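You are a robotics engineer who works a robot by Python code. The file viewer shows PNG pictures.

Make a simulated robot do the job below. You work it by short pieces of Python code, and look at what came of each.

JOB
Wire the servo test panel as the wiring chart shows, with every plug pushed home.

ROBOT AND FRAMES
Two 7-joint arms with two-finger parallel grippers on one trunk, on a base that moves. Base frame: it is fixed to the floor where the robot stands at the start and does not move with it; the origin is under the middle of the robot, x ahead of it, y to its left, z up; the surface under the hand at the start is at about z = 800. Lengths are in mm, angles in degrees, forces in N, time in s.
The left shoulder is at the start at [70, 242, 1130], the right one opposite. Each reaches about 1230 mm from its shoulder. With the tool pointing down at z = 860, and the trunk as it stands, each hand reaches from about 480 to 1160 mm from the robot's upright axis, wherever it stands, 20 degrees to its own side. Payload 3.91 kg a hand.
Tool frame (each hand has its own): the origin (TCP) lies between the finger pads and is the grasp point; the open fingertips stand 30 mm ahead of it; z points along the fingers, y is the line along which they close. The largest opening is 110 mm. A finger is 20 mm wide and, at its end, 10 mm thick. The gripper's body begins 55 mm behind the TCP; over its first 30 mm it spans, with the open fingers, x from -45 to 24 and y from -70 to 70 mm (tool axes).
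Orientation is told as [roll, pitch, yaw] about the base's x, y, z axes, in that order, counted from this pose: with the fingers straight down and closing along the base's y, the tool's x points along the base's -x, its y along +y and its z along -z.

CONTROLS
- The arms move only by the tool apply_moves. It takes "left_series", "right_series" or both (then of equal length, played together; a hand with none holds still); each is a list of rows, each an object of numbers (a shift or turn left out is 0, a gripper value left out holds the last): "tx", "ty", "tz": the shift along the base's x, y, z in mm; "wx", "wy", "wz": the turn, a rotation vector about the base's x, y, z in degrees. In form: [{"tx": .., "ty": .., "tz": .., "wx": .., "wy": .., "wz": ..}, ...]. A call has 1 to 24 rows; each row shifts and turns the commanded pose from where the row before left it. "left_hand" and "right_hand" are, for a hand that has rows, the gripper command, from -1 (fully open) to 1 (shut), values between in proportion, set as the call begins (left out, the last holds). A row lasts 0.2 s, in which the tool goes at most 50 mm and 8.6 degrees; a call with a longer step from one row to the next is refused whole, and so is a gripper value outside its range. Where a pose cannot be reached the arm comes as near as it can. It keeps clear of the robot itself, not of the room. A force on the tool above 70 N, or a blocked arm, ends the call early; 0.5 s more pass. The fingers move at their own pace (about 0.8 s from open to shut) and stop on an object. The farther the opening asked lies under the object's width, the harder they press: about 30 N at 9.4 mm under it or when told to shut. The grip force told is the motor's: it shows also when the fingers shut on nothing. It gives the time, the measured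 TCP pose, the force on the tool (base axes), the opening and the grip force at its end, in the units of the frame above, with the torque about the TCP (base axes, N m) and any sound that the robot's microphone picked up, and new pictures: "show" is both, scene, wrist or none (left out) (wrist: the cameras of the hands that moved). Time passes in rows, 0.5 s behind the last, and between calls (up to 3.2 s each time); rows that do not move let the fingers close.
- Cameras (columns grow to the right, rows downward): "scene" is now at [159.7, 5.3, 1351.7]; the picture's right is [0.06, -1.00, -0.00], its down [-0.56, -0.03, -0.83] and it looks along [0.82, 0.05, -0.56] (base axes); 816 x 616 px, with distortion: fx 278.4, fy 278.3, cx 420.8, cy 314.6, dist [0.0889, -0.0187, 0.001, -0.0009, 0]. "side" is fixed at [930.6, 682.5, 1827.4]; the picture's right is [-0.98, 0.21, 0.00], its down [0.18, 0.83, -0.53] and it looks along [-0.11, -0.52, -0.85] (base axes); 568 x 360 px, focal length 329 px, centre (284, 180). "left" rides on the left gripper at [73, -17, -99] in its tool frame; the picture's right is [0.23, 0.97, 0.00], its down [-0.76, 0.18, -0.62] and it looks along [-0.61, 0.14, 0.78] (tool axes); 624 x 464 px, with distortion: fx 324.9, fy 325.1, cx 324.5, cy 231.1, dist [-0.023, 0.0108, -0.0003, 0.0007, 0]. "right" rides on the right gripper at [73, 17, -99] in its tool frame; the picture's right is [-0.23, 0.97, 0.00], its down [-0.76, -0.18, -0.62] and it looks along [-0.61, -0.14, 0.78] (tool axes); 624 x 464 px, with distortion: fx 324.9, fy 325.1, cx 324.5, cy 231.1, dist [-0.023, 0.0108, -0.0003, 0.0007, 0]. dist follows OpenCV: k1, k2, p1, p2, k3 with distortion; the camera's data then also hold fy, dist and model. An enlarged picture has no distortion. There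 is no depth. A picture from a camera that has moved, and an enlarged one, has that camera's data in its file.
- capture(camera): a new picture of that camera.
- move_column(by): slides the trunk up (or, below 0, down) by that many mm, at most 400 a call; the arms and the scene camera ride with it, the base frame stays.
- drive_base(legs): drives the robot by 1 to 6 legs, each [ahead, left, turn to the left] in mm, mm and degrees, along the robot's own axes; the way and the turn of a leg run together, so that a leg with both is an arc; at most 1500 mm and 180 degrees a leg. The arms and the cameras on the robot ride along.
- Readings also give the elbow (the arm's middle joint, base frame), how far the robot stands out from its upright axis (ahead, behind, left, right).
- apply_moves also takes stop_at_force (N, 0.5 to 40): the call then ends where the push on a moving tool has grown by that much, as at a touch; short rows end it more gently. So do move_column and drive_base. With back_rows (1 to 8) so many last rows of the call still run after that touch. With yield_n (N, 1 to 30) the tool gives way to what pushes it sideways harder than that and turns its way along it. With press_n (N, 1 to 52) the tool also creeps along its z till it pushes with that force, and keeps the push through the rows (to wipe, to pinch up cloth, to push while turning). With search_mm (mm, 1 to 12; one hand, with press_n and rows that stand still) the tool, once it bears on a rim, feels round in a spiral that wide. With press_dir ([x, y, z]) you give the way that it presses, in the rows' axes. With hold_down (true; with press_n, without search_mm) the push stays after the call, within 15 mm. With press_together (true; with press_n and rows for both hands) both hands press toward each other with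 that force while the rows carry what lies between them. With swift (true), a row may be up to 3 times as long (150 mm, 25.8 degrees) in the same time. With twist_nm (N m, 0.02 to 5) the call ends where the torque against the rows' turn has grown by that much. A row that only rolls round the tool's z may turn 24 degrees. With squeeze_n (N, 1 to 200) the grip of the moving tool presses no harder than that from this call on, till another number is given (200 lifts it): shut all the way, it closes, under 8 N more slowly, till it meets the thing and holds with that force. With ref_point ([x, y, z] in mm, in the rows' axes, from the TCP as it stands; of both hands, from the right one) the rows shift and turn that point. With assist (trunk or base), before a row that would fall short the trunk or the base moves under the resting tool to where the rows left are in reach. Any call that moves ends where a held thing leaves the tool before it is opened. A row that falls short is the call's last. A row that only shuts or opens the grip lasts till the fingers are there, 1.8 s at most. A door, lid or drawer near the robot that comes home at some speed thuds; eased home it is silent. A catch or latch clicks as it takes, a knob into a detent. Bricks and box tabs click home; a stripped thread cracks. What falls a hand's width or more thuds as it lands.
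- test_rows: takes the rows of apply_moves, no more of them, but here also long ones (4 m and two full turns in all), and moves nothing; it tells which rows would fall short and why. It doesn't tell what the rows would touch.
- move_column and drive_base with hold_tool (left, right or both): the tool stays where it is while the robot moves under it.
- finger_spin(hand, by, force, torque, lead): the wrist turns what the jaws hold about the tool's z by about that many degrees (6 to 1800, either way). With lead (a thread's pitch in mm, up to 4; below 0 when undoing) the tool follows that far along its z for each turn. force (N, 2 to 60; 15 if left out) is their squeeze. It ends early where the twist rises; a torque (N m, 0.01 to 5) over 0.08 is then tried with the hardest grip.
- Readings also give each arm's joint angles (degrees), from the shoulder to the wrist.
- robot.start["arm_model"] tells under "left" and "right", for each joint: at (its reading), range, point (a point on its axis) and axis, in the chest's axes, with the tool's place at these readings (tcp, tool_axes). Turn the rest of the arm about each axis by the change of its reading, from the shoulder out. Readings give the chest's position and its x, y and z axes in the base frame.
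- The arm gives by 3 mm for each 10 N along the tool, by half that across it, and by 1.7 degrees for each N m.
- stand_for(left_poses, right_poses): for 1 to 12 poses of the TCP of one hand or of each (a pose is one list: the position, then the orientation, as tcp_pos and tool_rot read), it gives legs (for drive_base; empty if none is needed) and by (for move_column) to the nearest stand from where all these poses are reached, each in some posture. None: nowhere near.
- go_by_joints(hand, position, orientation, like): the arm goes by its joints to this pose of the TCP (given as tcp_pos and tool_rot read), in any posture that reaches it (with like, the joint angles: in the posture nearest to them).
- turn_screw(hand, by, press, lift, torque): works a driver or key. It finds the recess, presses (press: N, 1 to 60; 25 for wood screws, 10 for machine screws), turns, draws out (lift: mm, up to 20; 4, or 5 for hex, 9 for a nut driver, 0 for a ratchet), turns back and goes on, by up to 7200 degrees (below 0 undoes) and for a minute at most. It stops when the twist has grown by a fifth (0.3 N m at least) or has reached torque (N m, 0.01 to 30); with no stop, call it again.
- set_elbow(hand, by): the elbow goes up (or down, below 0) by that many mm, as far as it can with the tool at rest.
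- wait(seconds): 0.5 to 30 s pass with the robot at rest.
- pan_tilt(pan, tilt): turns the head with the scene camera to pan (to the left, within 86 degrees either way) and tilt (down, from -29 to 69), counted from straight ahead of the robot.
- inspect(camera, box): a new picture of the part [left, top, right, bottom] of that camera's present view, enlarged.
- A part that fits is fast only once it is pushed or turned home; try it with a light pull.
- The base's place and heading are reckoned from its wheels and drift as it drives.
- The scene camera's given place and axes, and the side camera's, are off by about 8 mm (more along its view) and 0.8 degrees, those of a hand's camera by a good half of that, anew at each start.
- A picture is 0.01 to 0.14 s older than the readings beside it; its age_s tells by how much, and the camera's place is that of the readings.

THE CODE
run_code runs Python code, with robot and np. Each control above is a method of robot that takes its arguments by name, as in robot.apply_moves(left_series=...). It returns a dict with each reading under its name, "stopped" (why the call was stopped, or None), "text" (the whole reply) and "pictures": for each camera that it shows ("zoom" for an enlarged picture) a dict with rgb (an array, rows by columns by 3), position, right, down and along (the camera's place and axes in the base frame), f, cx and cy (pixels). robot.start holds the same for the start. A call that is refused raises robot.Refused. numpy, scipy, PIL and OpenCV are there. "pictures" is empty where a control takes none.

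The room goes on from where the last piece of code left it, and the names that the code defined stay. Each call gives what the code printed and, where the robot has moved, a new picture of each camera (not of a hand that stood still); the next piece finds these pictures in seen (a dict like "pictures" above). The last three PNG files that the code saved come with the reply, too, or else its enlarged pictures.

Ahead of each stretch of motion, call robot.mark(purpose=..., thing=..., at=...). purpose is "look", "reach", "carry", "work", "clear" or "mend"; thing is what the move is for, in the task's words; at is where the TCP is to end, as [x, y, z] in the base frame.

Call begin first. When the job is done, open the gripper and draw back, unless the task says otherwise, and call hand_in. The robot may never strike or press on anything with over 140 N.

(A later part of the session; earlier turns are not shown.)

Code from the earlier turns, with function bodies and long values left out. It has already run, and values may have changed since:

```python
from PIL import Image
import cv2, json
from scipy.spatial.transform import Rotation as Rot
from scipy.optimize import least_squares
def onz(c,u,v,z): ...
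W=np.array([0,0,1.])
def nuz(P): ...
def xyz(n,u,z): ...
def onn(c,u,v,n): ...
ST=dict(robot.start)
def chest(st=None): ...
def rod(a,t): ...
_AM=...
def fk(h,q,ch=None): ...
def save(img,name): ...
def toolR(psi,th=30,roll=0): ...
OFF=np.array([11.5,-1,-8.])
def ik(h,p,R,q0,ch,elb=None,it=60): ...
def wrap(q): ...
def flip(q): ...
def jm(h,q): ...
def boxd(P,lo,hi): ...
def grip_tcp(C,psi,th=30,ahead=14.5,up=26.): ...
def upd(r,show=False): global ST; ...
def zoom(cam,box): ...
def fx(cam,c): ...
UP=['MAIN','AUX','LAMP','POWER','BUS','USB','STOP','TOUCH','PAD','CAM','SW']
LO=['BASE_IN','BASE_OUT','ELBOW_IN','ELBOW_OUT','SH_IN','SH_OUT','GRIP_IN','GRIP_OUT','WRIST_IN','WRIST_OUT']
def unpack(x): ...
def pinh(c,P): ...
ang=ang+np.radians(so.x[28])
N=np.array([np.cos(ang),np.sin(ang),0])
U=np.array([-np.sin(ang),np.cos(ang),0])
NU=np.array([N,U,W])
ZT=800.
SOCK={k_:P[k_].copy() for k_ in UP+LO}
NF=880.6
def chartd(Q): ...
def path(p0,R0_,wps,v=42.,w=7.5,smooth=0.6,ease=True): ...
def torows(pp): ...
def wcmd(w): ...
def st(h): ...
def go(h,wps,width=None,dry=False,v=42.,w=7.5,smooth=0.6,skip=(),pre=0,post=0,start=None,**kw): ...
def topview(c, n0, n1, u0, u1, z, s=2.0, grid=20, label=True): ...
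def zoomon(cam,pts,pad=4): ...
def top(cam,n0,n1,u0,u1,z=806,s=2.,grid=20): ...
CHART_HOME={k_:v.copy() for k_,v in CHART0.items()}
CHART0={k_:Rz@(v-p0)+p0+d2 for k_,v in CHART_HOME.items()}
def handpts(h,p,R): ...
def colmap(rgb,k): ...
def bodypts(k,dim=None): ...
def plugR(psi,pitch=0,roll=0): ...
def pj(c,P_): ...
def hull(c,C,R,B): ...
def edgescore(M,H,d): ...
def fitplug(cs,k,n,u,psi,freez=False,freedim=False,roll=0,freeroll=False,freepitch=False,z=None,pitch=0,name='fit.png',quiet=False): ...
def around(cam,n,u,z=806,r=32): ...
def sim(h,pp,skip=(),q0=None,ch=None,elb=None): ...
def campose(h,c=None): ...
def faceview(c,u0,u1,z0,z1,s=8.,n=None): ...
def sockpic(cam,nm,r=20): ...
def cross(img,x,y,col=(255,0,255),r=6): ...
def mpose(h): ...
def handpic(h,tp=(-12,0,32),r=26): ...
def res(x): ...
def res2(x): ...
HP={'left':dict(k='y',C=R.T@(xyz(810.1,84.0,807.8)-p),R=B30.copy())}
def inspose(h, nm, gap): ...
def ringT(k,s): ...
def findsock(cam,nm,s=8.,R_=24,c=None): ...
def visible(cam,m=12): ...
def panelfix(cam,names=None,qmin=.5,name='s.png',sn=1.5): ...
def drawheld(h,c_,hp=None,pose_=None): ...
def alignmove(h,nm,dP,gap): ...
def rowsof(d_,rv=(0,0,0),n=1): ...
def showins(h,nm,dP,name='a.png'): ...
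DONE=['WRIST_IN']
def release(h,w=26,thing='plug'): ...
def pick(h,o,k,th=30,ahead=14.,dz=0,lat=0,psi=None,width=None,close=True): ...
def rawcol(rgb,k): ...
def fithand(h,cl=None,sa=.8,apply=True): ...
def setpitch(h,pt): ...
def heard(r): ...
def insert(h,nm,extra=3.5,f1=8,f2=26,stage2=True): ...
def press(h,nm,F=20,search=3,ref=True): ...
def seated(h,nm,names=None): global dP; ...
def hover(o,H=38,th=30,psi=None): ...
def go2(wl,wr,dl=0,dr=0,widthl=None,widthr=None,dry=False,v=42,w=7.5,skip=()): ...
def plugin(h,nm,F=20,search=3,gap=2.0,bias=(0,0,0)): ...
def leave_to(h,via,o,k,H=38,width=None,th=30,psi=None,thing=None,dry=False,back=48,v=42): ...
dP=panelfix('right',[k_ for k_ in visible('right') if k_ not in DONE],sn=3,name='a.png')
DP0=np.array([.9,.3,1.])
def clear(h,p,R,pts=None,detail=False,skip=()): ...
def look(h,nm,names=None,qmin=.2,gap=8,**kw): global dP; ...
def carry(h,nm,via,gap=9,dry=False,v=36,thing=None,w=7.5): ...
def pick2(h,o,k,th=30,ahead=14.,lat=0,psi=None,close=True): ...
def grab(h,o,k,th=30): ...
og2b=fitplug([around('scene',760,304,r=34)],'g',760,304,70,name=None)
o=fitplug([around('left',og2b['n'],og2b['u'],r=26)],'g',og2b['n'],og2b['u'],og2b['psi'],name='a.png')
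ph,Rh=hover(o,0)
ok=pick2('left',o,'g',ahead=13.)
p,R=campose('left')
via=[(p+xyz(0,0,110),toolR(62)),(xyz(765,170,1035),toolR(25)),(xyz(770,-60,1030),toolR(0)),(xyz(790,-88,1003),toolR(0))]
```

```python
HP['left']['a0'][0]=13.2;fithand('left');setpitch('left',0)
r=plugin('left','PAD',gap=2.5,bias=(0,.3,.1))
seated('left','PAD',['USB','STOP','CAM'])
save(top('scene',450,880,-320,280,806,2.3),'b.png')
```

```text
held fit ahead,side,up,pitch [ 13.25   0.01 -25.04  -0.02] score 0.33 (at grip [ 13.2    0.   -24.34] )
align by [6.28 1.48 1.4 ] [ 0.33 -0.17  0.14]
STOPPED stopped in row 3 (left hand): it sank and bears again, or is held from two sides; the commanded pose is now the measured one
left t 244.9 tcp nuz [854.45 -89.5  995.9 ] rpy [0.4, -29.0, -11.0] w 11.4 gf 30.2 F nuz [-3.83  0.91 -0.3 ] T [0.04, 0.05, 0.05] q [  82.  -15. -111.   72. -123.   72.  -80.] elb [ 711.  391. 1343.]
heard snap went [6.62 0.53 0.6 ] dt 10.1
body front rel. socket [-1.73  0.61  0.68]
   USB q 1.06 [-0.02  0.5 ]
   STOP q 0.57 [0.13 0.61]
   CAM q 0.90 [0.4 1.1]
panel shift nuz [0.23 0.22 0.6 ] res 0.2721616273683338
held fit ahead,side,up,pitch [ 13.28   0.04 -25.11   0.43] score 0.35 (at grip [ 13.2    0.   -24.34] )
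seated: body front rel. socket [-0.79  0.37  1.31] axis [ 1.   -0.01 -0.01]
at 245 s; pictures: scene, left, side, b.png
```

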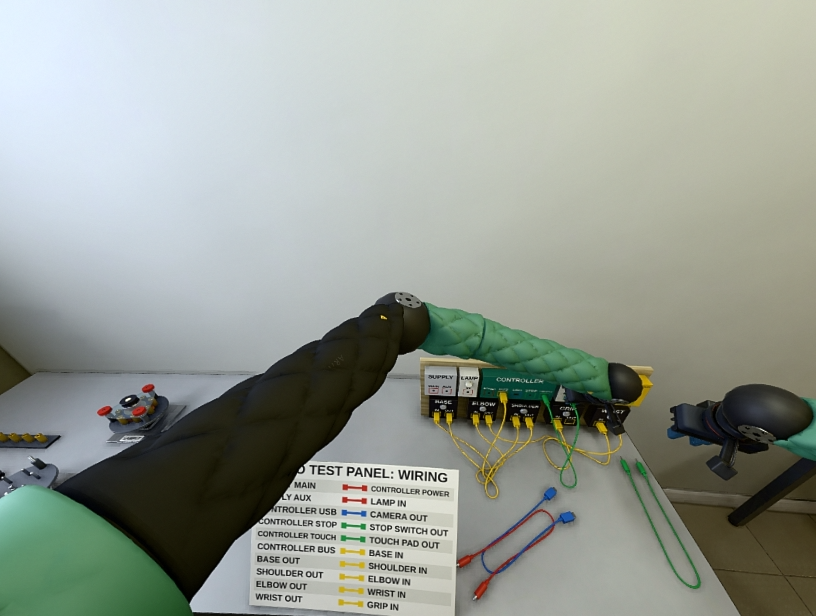

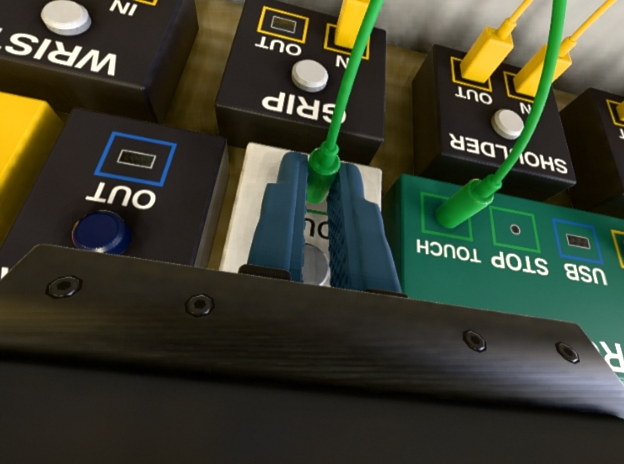

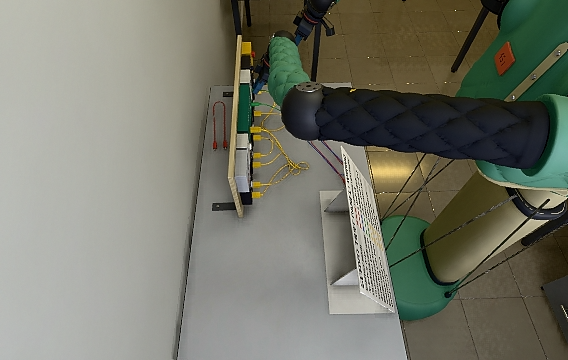

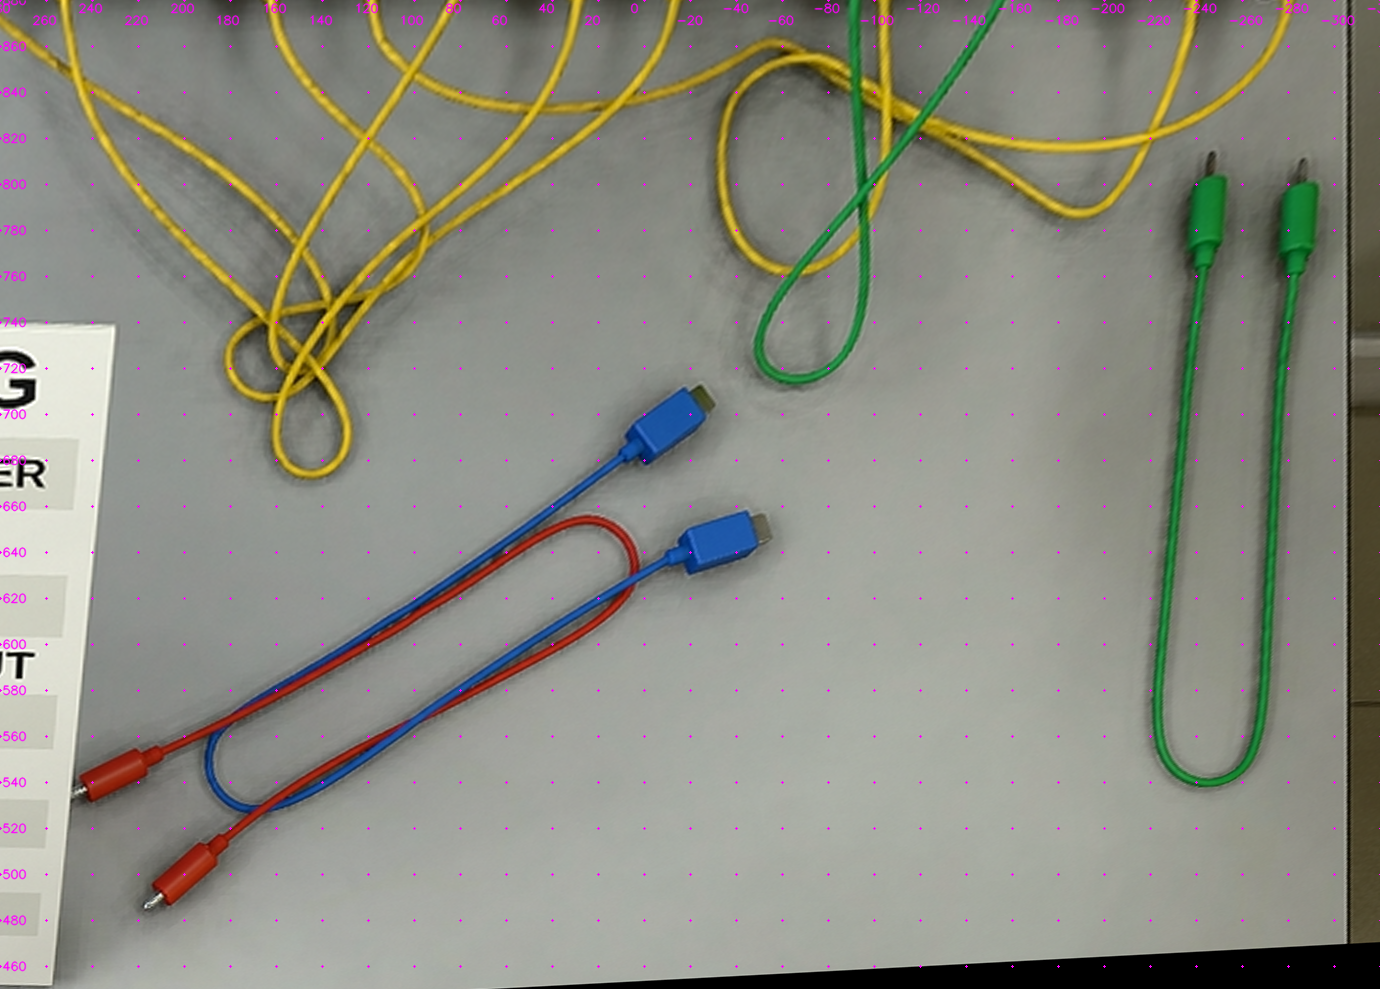

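```python
save(top('side',900,1130,-320,130,806,2.8),'a.png')
or2a=fitplug([around('side',1035,37,r=30)],'r',1035,37,90,name=None)
or2b=fitplug([around('side',996,36,r=30)],'r',996,36,90,name=None)
zw=zoom('scene',[640,440,790,550]);zw=fx('scene',zw);save(zw['rgb'],'b.png')
zw2=fx('side',zoom('side',[200,20,290,110]));save(zw2['rgb'],'c.png')
```

```text
plug r n,u,psi,z [1034.    39.5   95.5  806.5] dim [27.4 13.  13. ] roll,pitch [0. 0.] score 0.54
plug r n,u,psi,z [994.3  35.9  95.4 806.5] dim [27.4 13.  13. ] roll,pitch [0. 0.] score 0.52
at 245 s; pictures: a.png, b.png, c.png
```

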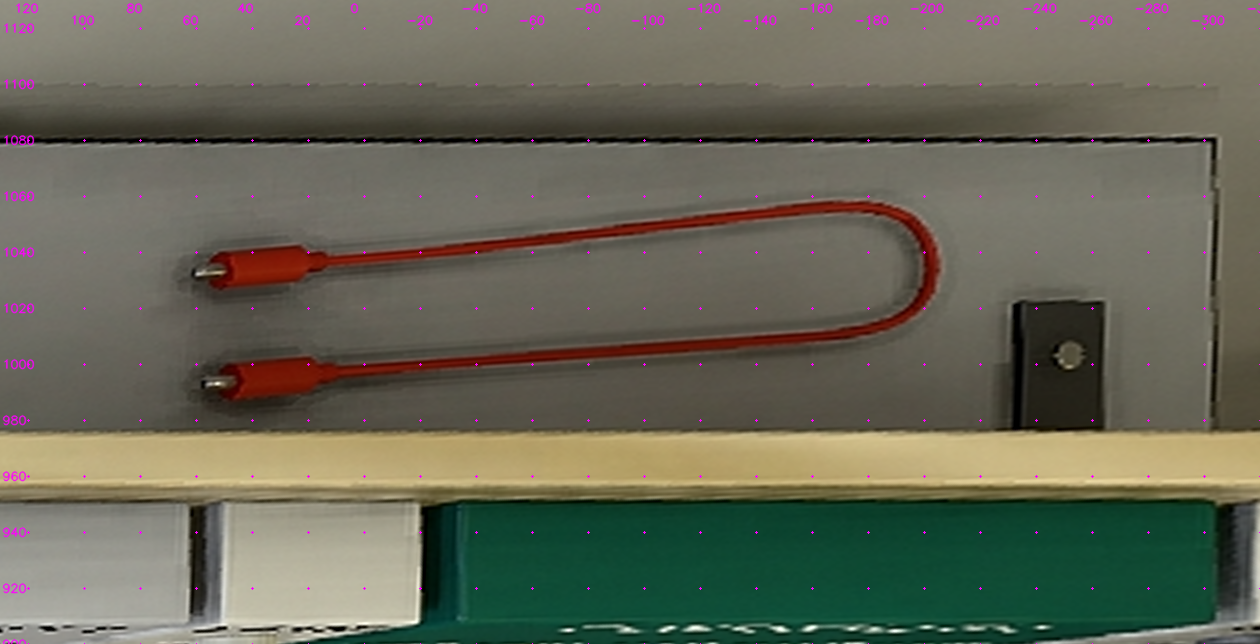

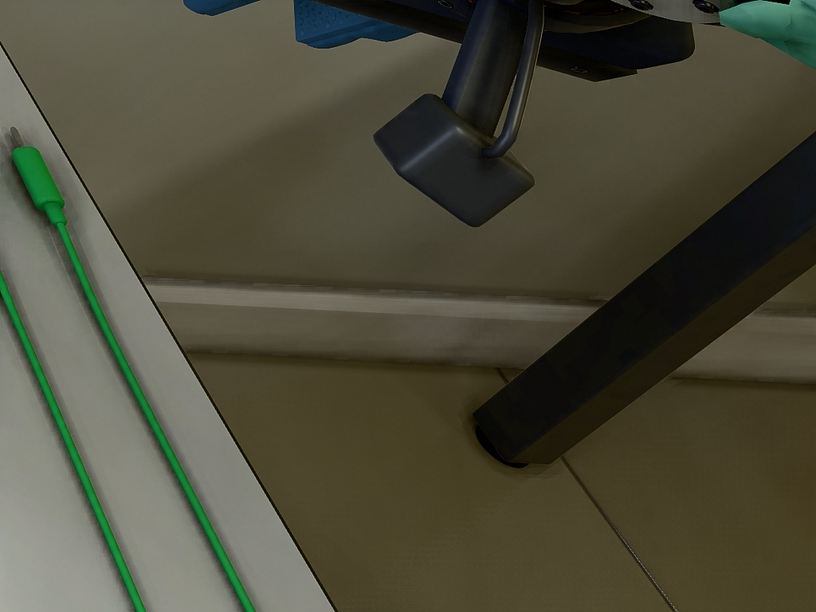

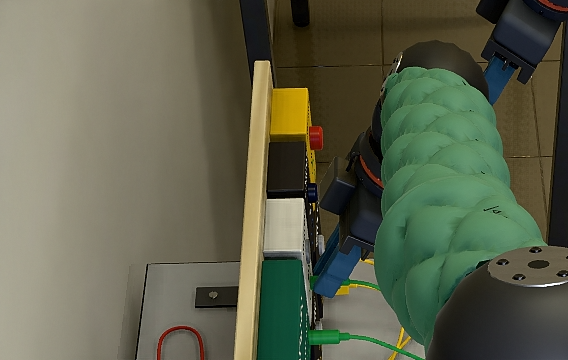

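```python
for p_ in [(200,353),(450,366),(800,385)]: print('baseboard foot',nuz(onz(zw,*p_,0)))
print('leg',nuz(onz(zw,520,465,0)))
print('baseboard top front/back z if n=1089/1101',nuz(onn(zw,300,308,1089)),nuz(onn(zw,300,289,1101)))
cp0,cR0=chest(robot.start)
def chs(n,u,hd,dz):
    Rz=rod(W,ang+np.radians(hd));return Rz@cp0*[1,1,1]+xyz(n,u,dz),Rz@cR0
WALL=1100.
def clr2(h,p,R,pts):
    P_,r=handpts(h,p,R);pts=pts+OFF/2
    t=np.linspace(0,1,30)[:,None];F=pts[3]+t*(pts[5]-pts[3]);Up=pts[1]+t*(pts[3]-pts[1])
    out=[]
    for X,rr in((P_,r),(F,46),(Up,62)):
        Q=X@NU.T;d=np.minimum(boxd(Q,np.array([918,-301,0]),np.array([934,352,1057])),boxd(Q,np.array([NF-2,-290,830]),np.array([920,340,1046])))
        out.append((float((d-rr).min()),float((WALL-Q[:,0]-rr).min()),float((chartd(Q)-rr).min())))
    return np.array(out)
import itertools
res_=[]
for h,sg in(('right',1),('left',-1)):
  q0=np.array([75,15,-120,60,-100,40,120.]) if h=='right' else np.array([75,10,-115,70,-110,80,-10.])
  for bn,hd,bu,dz in itertools.product((130,200),(0,25,50),(-150,0,160,320),(250,355)):
    ch=chs(bn,bu,hd*sg,dz);R=toolR(95,25);p=xyz(1034,22,831);best=None
    for el in np.arange(1330,1500,30):
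        q,err,pts=ik(h,p,R,q0,ch,el,40);q=wrap(q)
        if err>1 or abs(pts[3][2]-el)>15: continue
        rg=_AM[h]['rg'];m4=np.minimum(q-rg[:,0],rg[:,1]-q)[:4].min()
        if m4<6: continue
        c_=clr2(h,p,R,pts);sc=min(c_[1].min(),c_[2].min())
        if best is None or sc>best[0]: best=(round(sc),h,bn,bu,hd*sg,dz,int(el),q.round().tolist(),c_[0].round().tolist())
    if best: res_.append(best)
for h in('right','left'):
    for b_ in sorted([x for x in res_ if x[1]==h],reverse=True)[:12]: print(b_)
```

```text
baseboard foot [1091.45 -917.37    0.  ]
baseboard foot [ 1091.59 -1138.08     0.  ]
baseboard foot [ 1091.09 -1441.33     0.  ]
leg [ 1011.41 -1137.57     0.  ]
baseboard top front/back z if n=1089/1101 [1089.   -959.35   93.82] [1101.   -963.    102.92]
(19, 'right', 200, 320, 50, 355, 1480, [-22.0, 93.0, -51.0, 86.0, 3.0, 24.0, 47.0], [39.0, 1.0, 458.0])
(19, 'right', 200, 320, 50, 250, 1450, [32.0, 103.0, -95.0, 95.0, -19.0, 26.0, 67.0], [39.0, 1.0, 458.0])
(19, 'right', 200, 160, 50, 355, 1420, [-21.0, 86.0, -33.0, 92.0, -55.0, 21.0, 103.0], [39.0, 1.0, 458.0])
(19, 'right', 200, 160, 50, 250, 1390, [57.0, 97.0, -106.0, 102.0, -61.0, 25.0, 112.0], [39.0, 1.0, 458.0])
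(19, 'right', 200, 160, 25, 355, 1420, [83.0, 55.0, -139.0, 85.0, -43.0, 21.0, 100.0], [39.0, 1.0, 458.0])
(19, 'right', 200, 0, 50, 355, 1330, [6.0, 76.0, -47.0, 94.0, -90.0, 31.0, 137.0], [39.0, 1.0, 458.0])
(19, 'right', 200, 0, 50, 250, 1330, [36.0, 86.0, -77.0, 103.0, -85.0, 30.0, 141.0], [39.0, 1.0, 458.0])
(19, 'right', 200, 0, 25, 355, 1360, [74.0, 47.0, -121.0, 83.0, -72.0, 26.0, 131.0], [39.0, 1.0, 458.0])
(19, 'right', 200, 0, 25, 250, 1330, [85.0, 51.0, -126.0, 93.0, -75.0, 30.0, 138.0], [39.0, 1.0, 458.0])
(19, 'right', 200, -150, 50, 355, 1330, [49.0, 68.0, -91.0, 90.0, -94.0, 28.0, 152.0], [39.0, 1.0, 458.0])
(19, 'right', 200, -150, 50, 250, 1330, [80.0, 72.0, -121.0, 99.0, -89.0, 27.0, 157.0], [39.0, 1.0, 458.0])
(19, 'right', 200, -150, 25, 355, 1330, [72.0, 35.0, -117.0, 76.0, -78.0, 29.0, 142.0], [39.0, 1.0, 458.0])
(19, 'left', 200, 320, -25, 250, 1330, [88.0, 3.0, -140.0, 57.0, -66.0, 72.0, -13.0], [39.0, 1.0, 458.0])
(19, 'left', 200, 320, -50, 355, 1330, [71.0, 40.0, -115.0, 68.0, -92.0, 75.0, -3.0], [39.0, 1.0, 458.0])
(19, 'left', 200, 320, -50, 250, 1330, [86.0, 42.0, -128.0, 78.0, -84.0, 75.0, 0.0], [39.0, 1.0, 458.0])
(19, 'left', 200, 160, -25, 355, 1330, [74.0, 22.0, -122.0, 66.0, -94.0, 75.0, -10.0], [39.0, 1.0, 458.0])
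(19, 'left', 200, 160, -25, 250, 1330, [87.0, 23.0, -130.0, 76.0, -86.0, 75.0, -7.0], [39.0, 1.0, 458.0])
(19, 'left', 200, 160, -50, 355, 1330, [63.0, 56.0, -106.0, 83.0, -104.0, 76.0, -2.0], [39.0, 1.0, 458.0])
(19, 'left', 200, 160, -50, 250, 1330, [84.0, 59.0, -125.0, 92.0, -95.0, 76.0, 1.0], [39.0, 1.0, 458.0])
(19, 'left', 200, 0, -25, 355, 1330, [71.0, 38.0, -116.0, 78.0, -105.0, 75.0, -11.0], [39.0, 1.0, 458.0])
(19, 'left', 200, 0, -25, 250, 1330, [86.0, 40.0, -127.0, 88.0, -97.0, 75.0, -8.0], [39.0, 1.0, 458.0])
(19, 'left', 200, 0, -50, 355, 1330, [43.0, 70.0, -85.0, 91.0, -113.0, 77.0, -7.0], [39.0, 1.0, 458.0])
(19, 'left', 200, 0, -50, 250, 1330, [78.0, 76.0, -119.0, 100.0, -105.0, 76.0, -4.0], [39.0, 1.0, 458.0])
(19, 'left', 200, -150, -25, 355, 1360, [73.0, 50.0, -120.0, 84.0, -108.0, 70.0, -15.0], [39.0, 1.0, 458.0])
at 245 s; pictures: none, as the robot has not moved
```

```python
WALL=1102.
def ik3(h,p,R,q0,ch,j3):
    q=np.array(q0,float);q[2]=j3;idx=[0,1,3,4,5,6]
    for k_ in range(80):
        pp,RR,pts,axs=fk(h,q,ch);e=np.r_[(p-pp-OFF)/300,Rot.from_matrix(R@RR.T).as_rotvec()]
        J=np.vstack([np.cross(axs,pp-pts).T/300,axs.T])[:,idx];dq=J.T@np.linalg.solve(J@J.T+1e-4*np.eye(6),e);s=np.abs(dq).max();q[idx]+=np.degrees(dq*min(1,.3/max(s,1e-9)))
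        if s<1e-4: break
    q=wrap(q)
    if q[5]<0: q=flip(q)
    return q,np.linalg.norm(e)*300,pts
def gp(n,u,z,ps,th=30): return grip_tcp(xyz(n,u,z),ps,th),toolR(ps,th)
T=[('red2','left',(xyz(1029,24,831),toolR(90,28))),('raL','left',gp(541,230,806,112)),('rbL','left',gp(499,199,806,131)),('r2b','left',gp(800,620,806,95)),('MAIN','left',gp(867,307,967,0)),('ba','right',gp(694,-10,806,-52)),('USB','right',gp(867,60,967,0)),('g1b','right',gp(783,-284,806,-4)),('SW','right',gp(867,-250,967,0))]
for bn,bu,hd in itertools.product((160,205),(130,220),(-15,-28)):
    ch=chs(bn,bu,hd,302);print((bn,bu,hd))
    for nm,h,(p,R) in T:
        row=[]
        for j3 in (-105,-125):
            q,err,pts=ik3(h,p,R,[75,25,-115,90,-120,70,-40],ch,j3);c_=clr2(h,p,R,pts)
            row.append('el%d jm%d pan%d ch%d %s'%(pts[3][2],jm(h,q),c_[1:,0].min(),c_[:,2].min(),'ERR' if err>1 else ''))
        print('    %-5s'%nm,' | '.join(row))
```

```text
(160, 130, -15)
    red2  el1238 jm26 pan-19 ch167  | el1306 jm22 pan-2 ch220 
    raL   el1156 jm15 pan199 ch-30  | el1240 jm20 pan165 ch-15 
    rbL   el1147 jm20 pan199 ch-34  | el1234 jm20 pan163 ch-14 
    r2b   el1334 jm34 pan140 ch75  | el1365 jm22 pan140 ch91 
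    MAIN  el1351 jm16 pan125 ch94  | el1409 jm16 pan125 ch94 
    ba    el1133 jm11 pan211 ch138  | el1256 jm22 pan210 ch138 
    USB   el1298 jm23 pan125 ch182  | el1445 jm22 pan125 ch182 
    g1b   el1255 jm10 pan164 ch491  | el1325 jm7 pan164 ch491 
    SW    el1342 jm28 pan125 ch469  | el1432 jm22 pan125 ch469 
(160, 130, -28)
    red2  el1258 jm27 pan-2 ch199  | el1327 jm22 pan11 ch245 
    raL   el1188 jm15 pan163 ch-18  | el1248 jm15 pan140 ch1 
    rbL   el1178 jm15 pan160 ch-21  | el1241 jm15 pan136 ch3 
    r2b   el1392 jm34 pan140 ch104  | el1396 jm22 pan140 ch106 
    MAIN  el1390 jm11 pan125 ch94  | el1407 jm11 pan125 ch94 
    ba    el1110 jm9 pan211 ch138  | el1252 jm22 pan211 ch138 
    USB   el1287 jm25 pan125 ch182  | el1455 jm20 pan125 ch182 
    g1b   el1227 jm15 pan164 ch491  | el1316 jm14 pan164 ch491 
    SW    el1329 jm32 pan125 ch469  | el1442 jm22 pan125 ch469 
(160, 220, -15)
    red2  el1229 jm25 pan-25 ch155  | el1285 jm22 pan-11 ch200 
    raL   el1136 jm14 pan180 ch-20  | el1241 jm22 pan149 ch-6 
    rbL   el1129 jm22 pan180 ch-24  | el1237 jm22 pan149 ch-5 
    r2b   el1308 jm31 pan140 ch83  | el1350 jm22 pan140 ch105 
    MAIN  el1331 jm17 pan125 ch94  | el1411 jm18 pan125 ch94 
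    ba    el1160 jm10 pan211 ch138  | el1267 jm20 pan211 ch138 
    USB   el1309 jm23 pan125 ch182  | el1438 jm22 pan125 ch182 
    g1b   el1279 jm15 pan164 ch491  | el1339 jm11 pan164 ch491 
    SW    el1354 jm33 pan125 ch469  | el1432 jm22 pan125 ch469 
(160, 220, -28)
    red2  el1248 jm26 pan-5 ch190  | el1313 jm22 pan7 ch234 
    raL   el1163 jm20 pan142 ch-8  | el1245 jm20 pan124 ch9 
    rbL   el1155 jm20 pan139 ch-10  | el1241 jm20 pan123 ch12 
    r2b   el1361 jm31 pan140 ch111  | el1377 jm22 pan140 ch118 
    MAIN  el1359 jm12 pan125 ch94  | el1403 jm12 pan125 ch94 
    ba    el1137 jm9 pan211 ch138  | el1264 jm21 pan211 ch138 
    USB   el1299 jm26 pan125 ch182  | el1450 jm22 pan125 ch182 
    g1b   el1248 jm21 pan164 ch491  | el1328 jm18 pan164 ch491 
    SW    el1340 jm37 pan125 ch469  | el1440 jm22 pan125 ch469 
(205, 130, -15)
    red2  el1236 jm24 pan-8 ch182  | el1314 jm22 pan9 ch236 
    raL   el1134 jm14 pan180 ch-20  | el1216 jm17 pan137 ch-5 
    rbL   el1124 jm17 pan180 ch-23  | el1209 jm17 pan133 ch-4 
    r2b   el1340 jm32 pan140 ch84  | el1366 jm22 pan140 ch99 
    MAIN  el1346 jm12 pan125 ch94  | el1400 jm12 pan125 ch94 
    ba    el1115 jm8 pan211 ch138  | el1236 jm22 pan201 ch138 
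    USB   el1286 jm20 pan125 ch182  | el1438 jm22 pan125 ch182 
    g1b   el1255 jm6 pan164 ch491  | el1320 jm3 pan164 ch491 
    SW    el1339 jm25 pan125 ch469  | el1426 jm22 pan125 ch469 
(205, 130, -28)
    red2  el1257 jm26 pan9 ch212  | el1331 jm22 pan22 ch255 
    raL   el1164 jm13 pan138 ch-7  | el1223 jm13 pan109 ch11 
    rbL   el1153 jm13 pan133 ch-8  | el1215 jm13 pan103 ch14 
    r2b   el1401 jm30 pan139 ch114  | el1401 jm22 pan140 ch115 
    MAIN  el1389 jm7 pan125 ch94  | el1403 jm7 pan125 ch94 
    ba    el1091 jm6 pan211 ch138  | el1232 jm22 pan211 ch138 
    USB   el1275 jm22 pan125 ch182  | el1453 jm22 pan125 ch182 
    g1b   el1224 jm11 pan164 ch491  | el1311 jm9 pan164 ch491 
    SW    el1325 jm29 pan125 ch469  | el1438 jm22 pan125 ch469 
(205, 220, -15)
    red2  el1229 jm24 pan-13 ch174  | el1298 jm22 pan2 ch223 
    raL   el1112 jm13 pan161 ch-10  | el1218 jm22 pan120 ch4 
    rbL   el1105 jm20 pan160 ch-14  | el1214 jm22 pan118 ch5 
    r2b   el1310 jm30 pan140 ch94  | el1348 jm22 pan140 ch114 
    MAIN  el1321 jm13 pan125 ch94  | el1401 jm13 pan125 ch94 
    ba    el1146 jm6 pan211 ch138  | el1249 jm16 pan211 ch138 
    USB   el1298 jm20 pan125 ch182  | el1430 jm22 pan125 ch182 
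    g1b   el1283 jm10 pan164 ch491  | el1338 jm6 pan164 ch491 
    SW    el1354 jm30 pan125 ch469  | el1427 jm22 pan125 ch469 
(205, 220, -28)
    red2  el1248 jm25 pan6 ch205  | el1320 jm22 pan18 ch249 
    raL   el1138 jm18 pan116 ch2  | el1222 jm18 pan94 ch20 
    rbL   el1130 jm18 pan112 ch1  | el1217 jm18 pan92 ch22 
    r2b   el1364 jm27 pan140 ch122  | el1377 jm22 pan140 ch127 
    MAIN  el1352 jm8 pan125 ch94  | el1395 jm8 pan125 ch94 
    ba    el1122 jm6 pan211 ch138  | el1246 jm18 pan211 ch138 
    USB   el1288 jm23 pan125 ch182  | el1445 jm22 pan125 ch182 
    g1b   el1249 jm17 pan164 ch491  | el1326 jm13 pan164 ch491 
    SW    el1339 jm34 pan125 ch469  | el1437 jm22 pan125 ch469
at 245 s; pictures: none, as the robot has not moved
```

```python
T=[('red2','left',(xyz(1029,24,831),toolR(90,28))),('red2up','left',(xyz(1020,24,1110),toolR(90,28))),('lift','left',(xyz(1000,400,1400),toolR(60,40))),('lift2','left',(xyz(820,600,1330),toolR(40,35))),('r2b','left',gp(800,600,806,95)),('MAIN','left',gp(867,307,967,0)),('POWER','left',gp(867,140,967,0))]
for bn,bu,hd in ((180,130,-45),(180,230,-45),(140,200,-55),(200,60,-35)):
    ch=chs(bn,bu,hd,302);print((bn,bu,hd))
    for nm,h,(p,R) in T:
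        row=[]
        for j3 in (-100,-112,-125):
            q,err,pts=ik3(h,p,R,[75,25,-115,90,-120,70,-40],ch,j3);c_=clr2(h,p,R,pts);rg=_AM[h]['rg'];m_=np.minimum(q-rg[:,0],rg[:,1]-q)
            row.append('el%d jm%d(j%d) pan%d wall%d ch%d %s'%(pts[3][2],m_.min(),m_.argmin()+1,c_[1:,0].min(),c_[1:,1].min(),c_[:,2].min(),'ERR' if err>1 else ''))
        print('    %-6s'%nm,' | '.join(row))
import glob
for f_ in sorted(glob.glob('pics/*_left.json'))[:14]:
    j_=json.load(open(f_));print(f_,{k_:j_[k_] for k_ in j_ if k_ in('position','along')})
```

```text
(180, 130, -45)
    red2   el1279 jm29(j6) pan17 wall32 ch231  | el1312 jm34(j6) pan23 wall32 ch249  | el1349 jm22(j3) pan27 wall32 ch268 
    red2up el1405 jm10(j6) pan192 wall41 ch292  | el1440 jm15(j6) pan192 wall41 ch306  | el1481 jm20(j6) pan192 wall41 ch320 
    lift   el1362 jm-14(j6) pan387 wall122 ch247  | el1322 jm-18(j6) pan364 wall122 ch213  | el1266 jm-23(j6) pan324 wall122 ch170 
    lift2  el1133 jm-65(j1) pan24 wall185 ch135  | el1125 jm-52(j1) pan18 wall188 ch127 ERR | el1090 jm-88(j1) pan6 wall216 ch98 ERR
    r2b    el1476 jm30(j4) pan121 wall252 ch141  | el1469 jm30(j4) pan121 wall252 ch141  | el1459 jm22(j3) pan121 wall252 ch137 
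    MAIN   el1492 jm2(j5) pan125 wall304 ch94  | el1469 jm3(j5) pan125 wall304 ch94  | el1436 jm4(j5) pan125 wall304 ch94 
    POWER  el1385 jm7(j4) pan125 wall205 ch157  | el1393 jm7(j4) pan125 wall201 ch157  | el1403 jm7(j4) pan125 wall195 ch157 
(180, 230, -45)
    red2   el1262 jm27(j6) pan16 wall32 ch222  | el1300 jm32(j6) pan22 wall32 ch243  | el1340 jm22(j3) pan26 wall32 ch263 
    red2up el1402 jm10(j6) pan192 wall41 ch291  | el1445 jm15(j6) pan192 wall41 ch307  | el1495 jm22(j3) pan192 wall41 ch323 
    lift   el1417 jm-15(j6) pan411 wall122 ch294  | el1403 jm-16(j6) pan405 wall122 ch286  | el1385 jm-18(j6) pan397 wall122 ch275 
    lift2  el1092 jm-18(j6) pan411 wall325 ch50  | el1032 jm-95(j1) pan45 wall269 ch37 ERR | el1084 jm-87(j1) pan12 wall227 ch86 ERR
    r2b    el1436 jm26(j4) pan121 wall252 ch141  | el1432 jm26(j4) pan121 wall252 ch141  | el1426 jm22(j3) pan121 wall252 ch141 
    MAIN   el1423 jm5(j4) pan125 wall248 ch94  | el1419 jm5(j4) pan125 wall251 ch94  | el1413 jm5(j4) pan125 wall255 ch94 
    POWER  el1344 jm11(j4) pan125 wall153 ch157  | el1369 jm11(j4) pan125 wall142 ch157  | el1400 jm11(j4) pan125 wall131 ch157 
(140, 200, -55)
    red2   el1294 jm32(j6) pan16 wall32 ch234  | el1322 jm35(j3) pan20 wall32 ch251  | el1354 jm22(j3) pan24 wall32 ch267 
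    red2up el1410 jm11(j6) pan192 wall41 ch293  | el1436 jm14(j6) pan192 wall41 ch304  | el1468 jm18(j6) pan192 wall41 ch317 
    lift   el1326 jm-18(j6) pan366 wall122 ch219  | el1268 jm-24(j6) pan325 wall122 ch174  | el1186 jm-29(j6) pan243 wall122 ch119 
    lift2  el1501 jm-33(j1) pan381 wall173 ch304 ERR | el1211 jm-38(j1) pan100 wall183 ch184 ERR | el1010 jm-92(j1) pan139 wall327 ch-23 ERR
    r2b    el1489 jm30(j4) pan121 wall231 ch141  | el1483 jm30(j4) pan121 wall246 ch141  | el1474 jm22(j3) pan121 wall252 ch141 
    MAIN   el1514 jm4(j5) pan125 wall281 ch94  | el1485 jm5(j5) pan125 wall303 ch94  | el1441 jm7(j5) pan125 wall304 ch94 
    POWER  el1408 jm10(j4) pan125 wall195 ch157  | el1409 jm10(j4) pan125 wall195 ch157  | el1409 jm10(j4) pan125 wall194 ch157 
(200, 60, -35)
    red2   el1264 jm27(j6) pan11 wall32 ch219  | el1302 jm32(j6) pan19 wall32 ch242  | el1344 jm22(j3) pan25 wall32 ch264 
    red2up el1401 jm10(j6) pan192 wall41 ch290  | el1443 jm15(j6) pan192 wall41 ch307  | el1493 jm21(j6) pan192 wall41 ch324 
    lift   el1398 jm-7(j6) pan405 wall122 ch273  | el1376 jm-10(j6) pan394 wall122 ch252  | el1345 jm-13(j6) pan378 wall122 ch224 
    lift2  el1043 jm-14(j6) pan345 wall325 ch5  | el1042 jm-72(j1) pan75 wall295 ch26 ERR | el1098 jm-86(j1) pan9 wall212 ch101 ERR
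    r2b    el1456 jm32(j4) pan121 wall252 ch129  | el1449 jm32(j5) pan121 wall252 ch125  | el1440 jm22(j3) pan121 wall252 ch120 
    MAIN   el1470 jm3(j5) pan125 wall304 ch94  | el1452 jm4(j5) pan125 wall304 ch94  | el1426 jm5(j5) pan125 wall304 ch94 
    POWER  el1369 jm6(j4) pan125 wall253 ch157  | el1382 jm6(j4) pan125 wall245 ch157  | el1398 jm6(j4) pan125 wall234 ch157 
pics/000_left.json {'position': [530.2, 199.1, 1296.7], 'along': [0.606, 0.1423, -0.7827]}
pics/001_left.json {'position': [530.2, 199.1, 1296.7], 'along': [0.606, 0.1423, -0.7827]}
pics/020_left.json {'position': [530.2, 199.1, 1296.7], 'along': [0.606, 0.1423, -0.7827]}
pics/027_left.json {'position': [718.6, 225.7, 1296.3], 'along': [0.6226, 0.0233, -0.7822]}
pics/035_left.json {'position': [718.6, 225.7, 1296.3], 'along': [0.6226, 0.0233, -0.7822]}
pics/037_left.json {'position': [873.0, 218.8, 1180.1], 'along': [-0.4178, 0.676, -0.607]}
pics/038_left.json {'position': [873.0, 218.8, 1180.1], 'along': [-0.4178, 0.676, -0.607]}
pics/042_left.json {'position': [843.3, 221.4, 1128.7], 'along': [-0.41, 0.6814, -0.6064]}
pics/049_left.json {'position': [719.8, 262.9, 1126.4], 'along': [-0.3787, 0.6981, -0.6077]}
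pics/053_left.json {'position': [719.8, 262.9, 1126.4], 'along': [-0.3787, 0.6981, -0.6077]}
pics/059_left.json {'position': [719.8, 262.9, 1126.4], 'along': [-0.3787, 0.6981, -0.6077]}
pics/062_left.json {'position': [797.9, -196.2, 919.8], 'along': [0.0661, 0.9262, -0.3712]}
pics/063_left.json {'position': [797.9, -196.2, 919.8], 'along': [0.0661, 0.9262, -0.3712]}
pics/064_left.json {'position': [797.9, -196.2, 919.8], 'along': [0.0661, 0.9262, -0.3712]}
at 245 s; pictures: none, as the robot has not moved
```

```python
def loadpic(f_):
    j_=json.load(open(f_+'.json'));c_={k_:(np.array(v) if isinstance(v,list) else v) for k_,v in j_.items()};c_['rgb']=np.array(Image.open(f_+'.png').convert('RGB'));return c_
c37=loadpic('pics/037_left');print(c37.keys())
for p_ in [(412,131),(497,189),(445,50)]: print('cabinet',nuz(onz(c37,*p_,30)),nuz(onz(c37,*p_,600)))
for p_ in [(458,297),(620,70)]: print('table edge if z=800',nuz(onz(c37,*p_,800)))
for f_ in sorted(glob.glob('pics/*_right.json')):
    j_=json.load(open(f_))
    if j_['along'][0]<-.85: last=f_
cr=loadpic(last[:-5]);print(last,cr['position'],cr['along']);save(cr['rgb'],'a.png')
print(nuz([ST['robot x, y, heading'][0],ST['robot x, y, heading'][1],0]),ST['stands out'],nuz(ST['right_elbow']))
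```

```text
dict_keys(['position', 'right', 'down', 'along', 'f', 'cx', 'cy', 'fy', 'dist', 'model', 'age_s', 'rgb'])
cabinet [-561.35  860.13   30.  ] [122.11 620.2  600.  ]
cabinet [-1865.21  1321.35    30.  ] [-535.54  852.83  600.  ]
cabinet [-547.58  466.76   30.  ] [129.06 421.78 600.  ]
table edge if z=800 [-348.31 1249.74  800.  ]
table edge if z=800 [-285.29  350.81  800.  ]
pics/437_right.json [700.  -96.6 883.5] [-0.91  0.2  -0.38]
[134.34 320.36   0.  ] [747.0, 270.0, 317.0, 877.0] [ 225.48 -464.9  1415.8 ]
at 245 s; pictures: a.png
```

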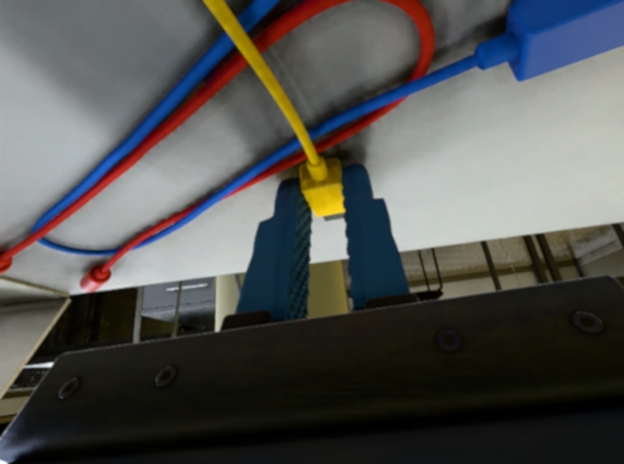

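```python
def refix(cam='scene',names=None,R_=34,name='s.png',apply=True):
    global N,U,NU,ang,SH,NF,CHART0,CHART_HOME,DP0
    names=names or [k_ for k_ in UP+LO if k_ not in DONE]
    fs=[f_ for f_ in (findsock(cam,k_,s=6.,R_=R_) for k_ in names) if f_]
    for f_ in fs: print('  ',f_['nm'],'q %.2f'%f_['q'],f_['d'][1:])
    if name: save(np.hstack([cv2.resize(f_['im'],(200,200),interpolation=cv2.INTER_AREA) for f_ in fs]),name)
    fs=[f_ for f_ in fs if f_['q']>.5];c0=SOCK['STOP'].copy()
    tf=lambda x,P_:rod(W,np.radians(x[2]))@(P_-c0)+c0+xyz(x[0],x[1],0)
    def res(x):
        r=[]
        for f_ in fs:
            o_=f_['c']['position'];d_=f_['X']-o_;d_/=np.linalg.norm(d_);e=tf(x,SOCK[f_['nm']])+W*x[3]-o_;r+=list((e-d_*(e@d_))/.2)
        return np.r_[r,x[:2]/15,x[2]/1,x[3]/.7]
    so_=least_squares(res,np.zeros(4),loss='soft_l1');x=so_.x;print('frame drift n,u,yaw,z',x,'res',np.abs(so_.fun[:-4]).max()*.2)
    if apply:
        for D_ in (SOCK,CHART0,CHART_HOME):
            for k_ in D_: D_[k_]=tf(x,D_[k_])
        ang+=np.radians(x[2]);N=np.array([np.cos(ang),np.sin(ang),0]);U=np.array([-np.sin(ang),np.cos(ang),0]);NU=np.array([N,U,W])
        SH=nuz(SOCK['STOP'])-[880.6,20.5,966.7];SH[2]=0;NF=880.6+SH[0];DP0=np.array([-.3,.3,1.]);print('SH',SH)
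    return x
SH=np.zeros(3)
def pxyz(n,u,z): return xyz(n+SH[0],u+SH[1],z)
def clear(h,p,R,pts=None,detail=False,skip=()):
    P_,r=handpts(h,p,R);nm=['hand']*(len(r)-3)+['cam','neck','ball']
    if pts is not None:
        pts=pts+OFF/2
        for a_,b_,rr,k_ in ((pts[3],pts[5],47,'fore'),(pts[1],pts[3],65,'upper')):
            t=np.linspace(0,1,26)[:,None];P_=np.vstack([P_,a_+t*(b_-a_)]);r=np.r_[r,[rr]*26];nm+=[k_]*26
    Q0=P_@NU.T;Q=Q0-SH
    D={'chart':chartd(Q0),'panel':np.minimum(boxd(Q,np.array([918,-301,0]),np.array([934,352,1057])),boxd(Q,np.array([878.6,-290,830]),np.array([920,340,1046]))),'wall':WALL-Q[:,0],'table':boxd(Q,np.array([445,-310,760]),np.array([1085,2000,ZT]))}
    out={k_:(round(float((v-r).min())),nm[int((v-r).argmin())]) for k_,v in D.items() if k_ not in skip}
    if pts is not None and 'panel' in D: out['panel/arm']=(round(float((D['panel']-r)[-54:].min())),'arm')
    return out if detail else min((v[0],k_,v[1]) for k_,v in out.items())
def legto(n,u,hd):
    x,y,h0=ST['robot x, y, heading'];d_=pxyz(n,u,0)[:2]-[x,y];h1=np.degrees(ang)+hd;t=np.radians(h1-h0);hm=np.radians(h0)+t/2
    k_=1 if abs(t)<1e-3 else (t/2)/np.sin(t/2)
    return [float(k_*(d_[0]*np.cos(hm)+d_[1]*np.sin(hm))),float(k_*(-d_[0]*np.sin(hm)+d_[1]*np.cos(hm))),float(h1-h0)]
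p,R=campose('left');wp=[(p-55*R[:,2],R),(xyz(830,-40,1150),toolR(25)),(xyz(880,30,1150),toolR(60,28))]
_=go('left',wp,dry=True)
release('left',w=27,thing='green lead plug in TOUCH PAD OUT')
robot.mark(purpose='reach',thing='red lead plug behind the panel',at=xyz(1031,25,831).tolist())
r=go('left',wp,start=campose('left'))
leg=legto(185,220,-42);print(leg)
r=upd(robot.drive_base(legs=[leg],hold_tool='left'));st('left');st('right');print(nuz(ST['robot x, y, heading'][:2]+[0]),ST['robot x, y, heading'])
x=refix(apply=False)
```

```text
11 rows {'q': [87.0, -8.0, -98.0, 75.0, -107.0, 104.0, -37.0], 'elbow': [735.0, 438.0, 1401.0], 'clear': {'panel': (39, 'hand', 0)}, 'jm': (8, 2, 0), 'err': 0.0} | every row is in reach
left t 248.4 tcp nuz [ 878.99   29.16 1150.2 ] rpy [-0.2, -28.5, 49.5] w 26.4 gf 0.2 F nuz [-0.67 -0.23 -0.8 ] T [0.0, -0.02, 0.0] q [  88.   -8. -100.   75. -107.  103.  -36.] elb [ 736.  444. 1406.]
[85.7199958972926, -76.75965736911245, -41.42468673554761]
left t 254.7 tcp nuz [ 873.61   13.91 1152.8 ] rpy [-0.3, -28.4, 48.0] w 26.4 gf 0.0 F nuz [ 0.98  0.18 -0.7 ] T [0.0, -0.03, 0.0] q [  89.   55. -102.  119. -104.  107.  -14.] elb [ 939.  419. 1420.]
right t 254.7 tcp nuz [ 229.35 -570.7  1079.5 ] rpy [0.3, -25.2, -73.5] w 25.8 gf 0.0 F nuz [ 0.47 -0.32 -0.5 ] T [-0.04, -0.01, -0.01] q [  91.   91. -114.  127. -129.   60. -112.] elb [-281. -420. 1420.]
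[182.64 216.38   0.  ] [219.4, 179.0, -53.9]
   MAIN q 0.98 [-5.67 -0.25]
   AUX q 0.93 [-5.66 -0.5 ]
   LAMP q 0.95 [-5.72 -0.91]
   POWER q 1.18 [-5.4  -1.31]
   USB q 1.16 [-5.76 -1.82]
   STOP q 0.64 [-5.91 -2.08]
   CAM q 0.93 [-6.82 -3.3 ]
   SW q 1.18 [-7.17 -3.82]
   GRIP_OUT q 0.53 [-6.56 -3.6 ]
frame drift n,u,yaw,z [-1.33 -5.62 -0.31 -0.53] res 0.1858433636374457
at 255 s; pictures: scene, right, left, side, s.png
```

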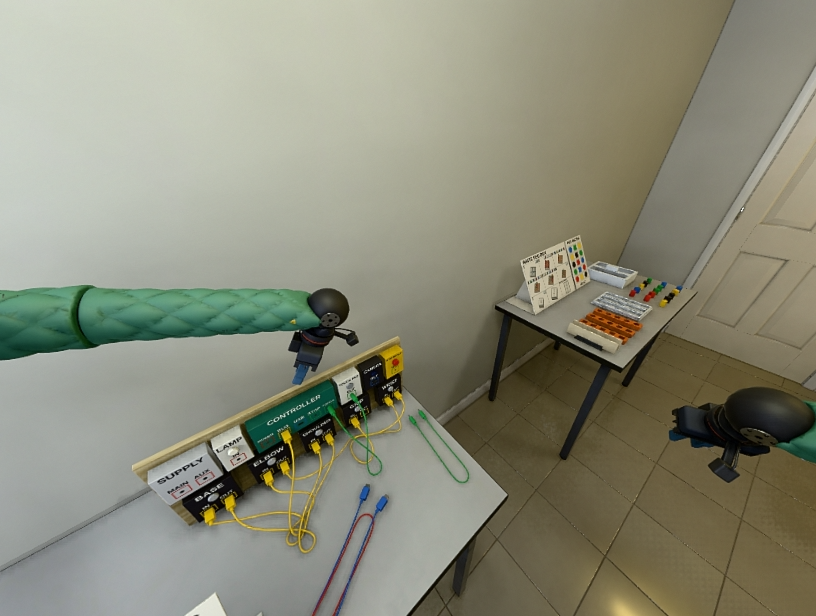

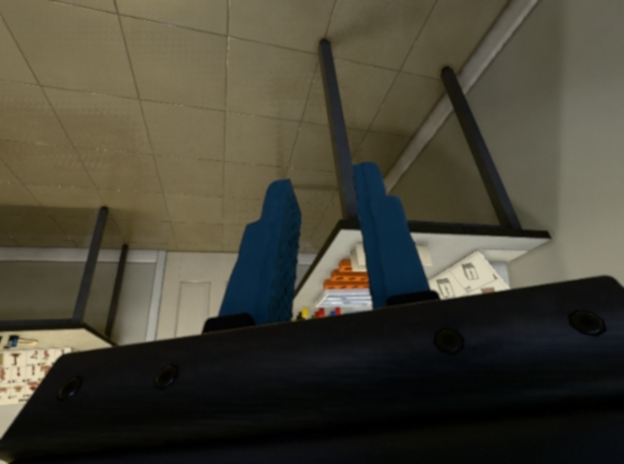

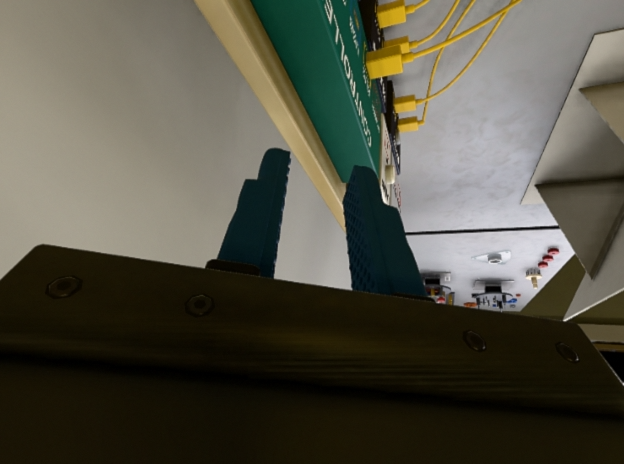

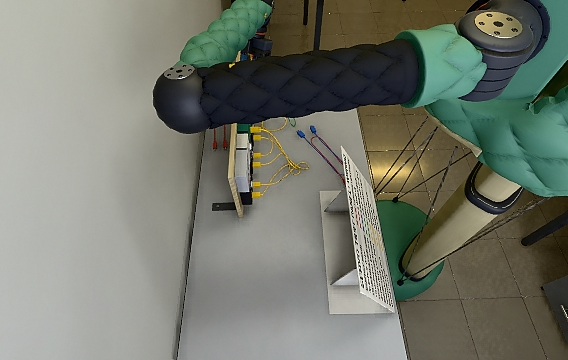

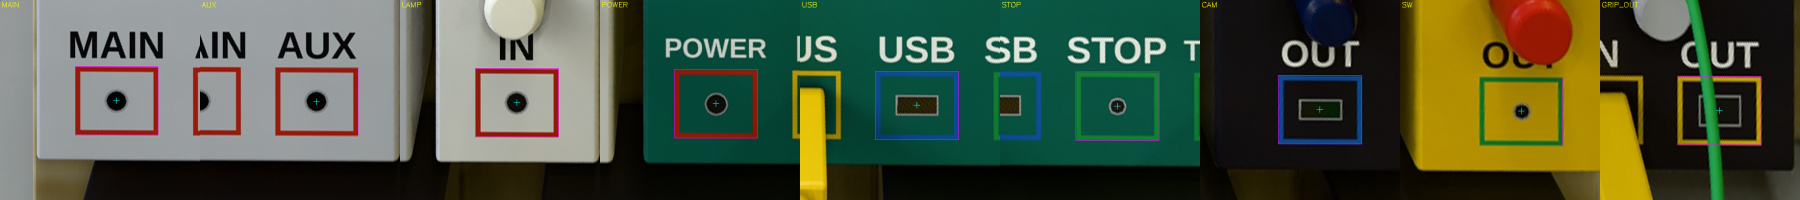

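```python
x=refix(name=None)
Rg=toolR(91,28)
wp=[(pxyz(1018,20,1135),Rg),(pxyz(1020,22,945),Rg)]
_=go('left',wp,dry=True)
_=go('left',wp+[(pxyz(1029,25,860),Rg),(pxyz(1029,25,831),Rg)],dry=True)
```

```text
MAIN q 0.98 [-5.67 -0.25]
   AUX q 0.93 [-5.66 -0.5 ]
   LAMP q 0.95 [-5.72 -0.91]
   POWER q 1.18 [-5.4  -1.31]
   USB q 1.16 [-5.76 -1.82]
   STOP q 0.64 [-5.91 -2.08]
   CAM q 0.93 [-6.81 -3.3 ]
   SW q 1.18 [-7.17 -3.82]
   GRIP_OUT q 0.53 [-6.56 -3.6 ]
frame drift n,u,yaw,z [-1.33 -5.62 -0.31 -0.54] res 0.1854406362664207
SH [-1.41 -0.81  0.  ]
11 rows {'q': [76.0, 48.0, -103.0, 87.0, -101.0, 94.0, -4.0], 'elbow': [929.0, 378.0, 1332.0], 'clear': {'panel': (26, 'hand', 8), 'wall': (21, 'hand', 8), 'panel/arm': (51, 'arm', 10)}, 'jm': (8, 6, 0), 'err': 0.0} | every row is in reach
13 rows {'q': [69.0, 44.0, -105.0, 77.0, -103.0, 86.0, -7.0], 'elbow': [916.0, 343.0, 1276.0], 'clear': {'panel': (19, 'fore', 12), 'wall': (12, 'hand', 11), 'table': (62, 'cam', 12), 'panel/arm': (19, 'arm', 12)}, 'jm': (8, 6, 0), 'err': 0.0} | every row is in reach
at 255 s; pictures: scene, side, 973_zoom.png, 975_zoom.png, 977_zoom.png
```

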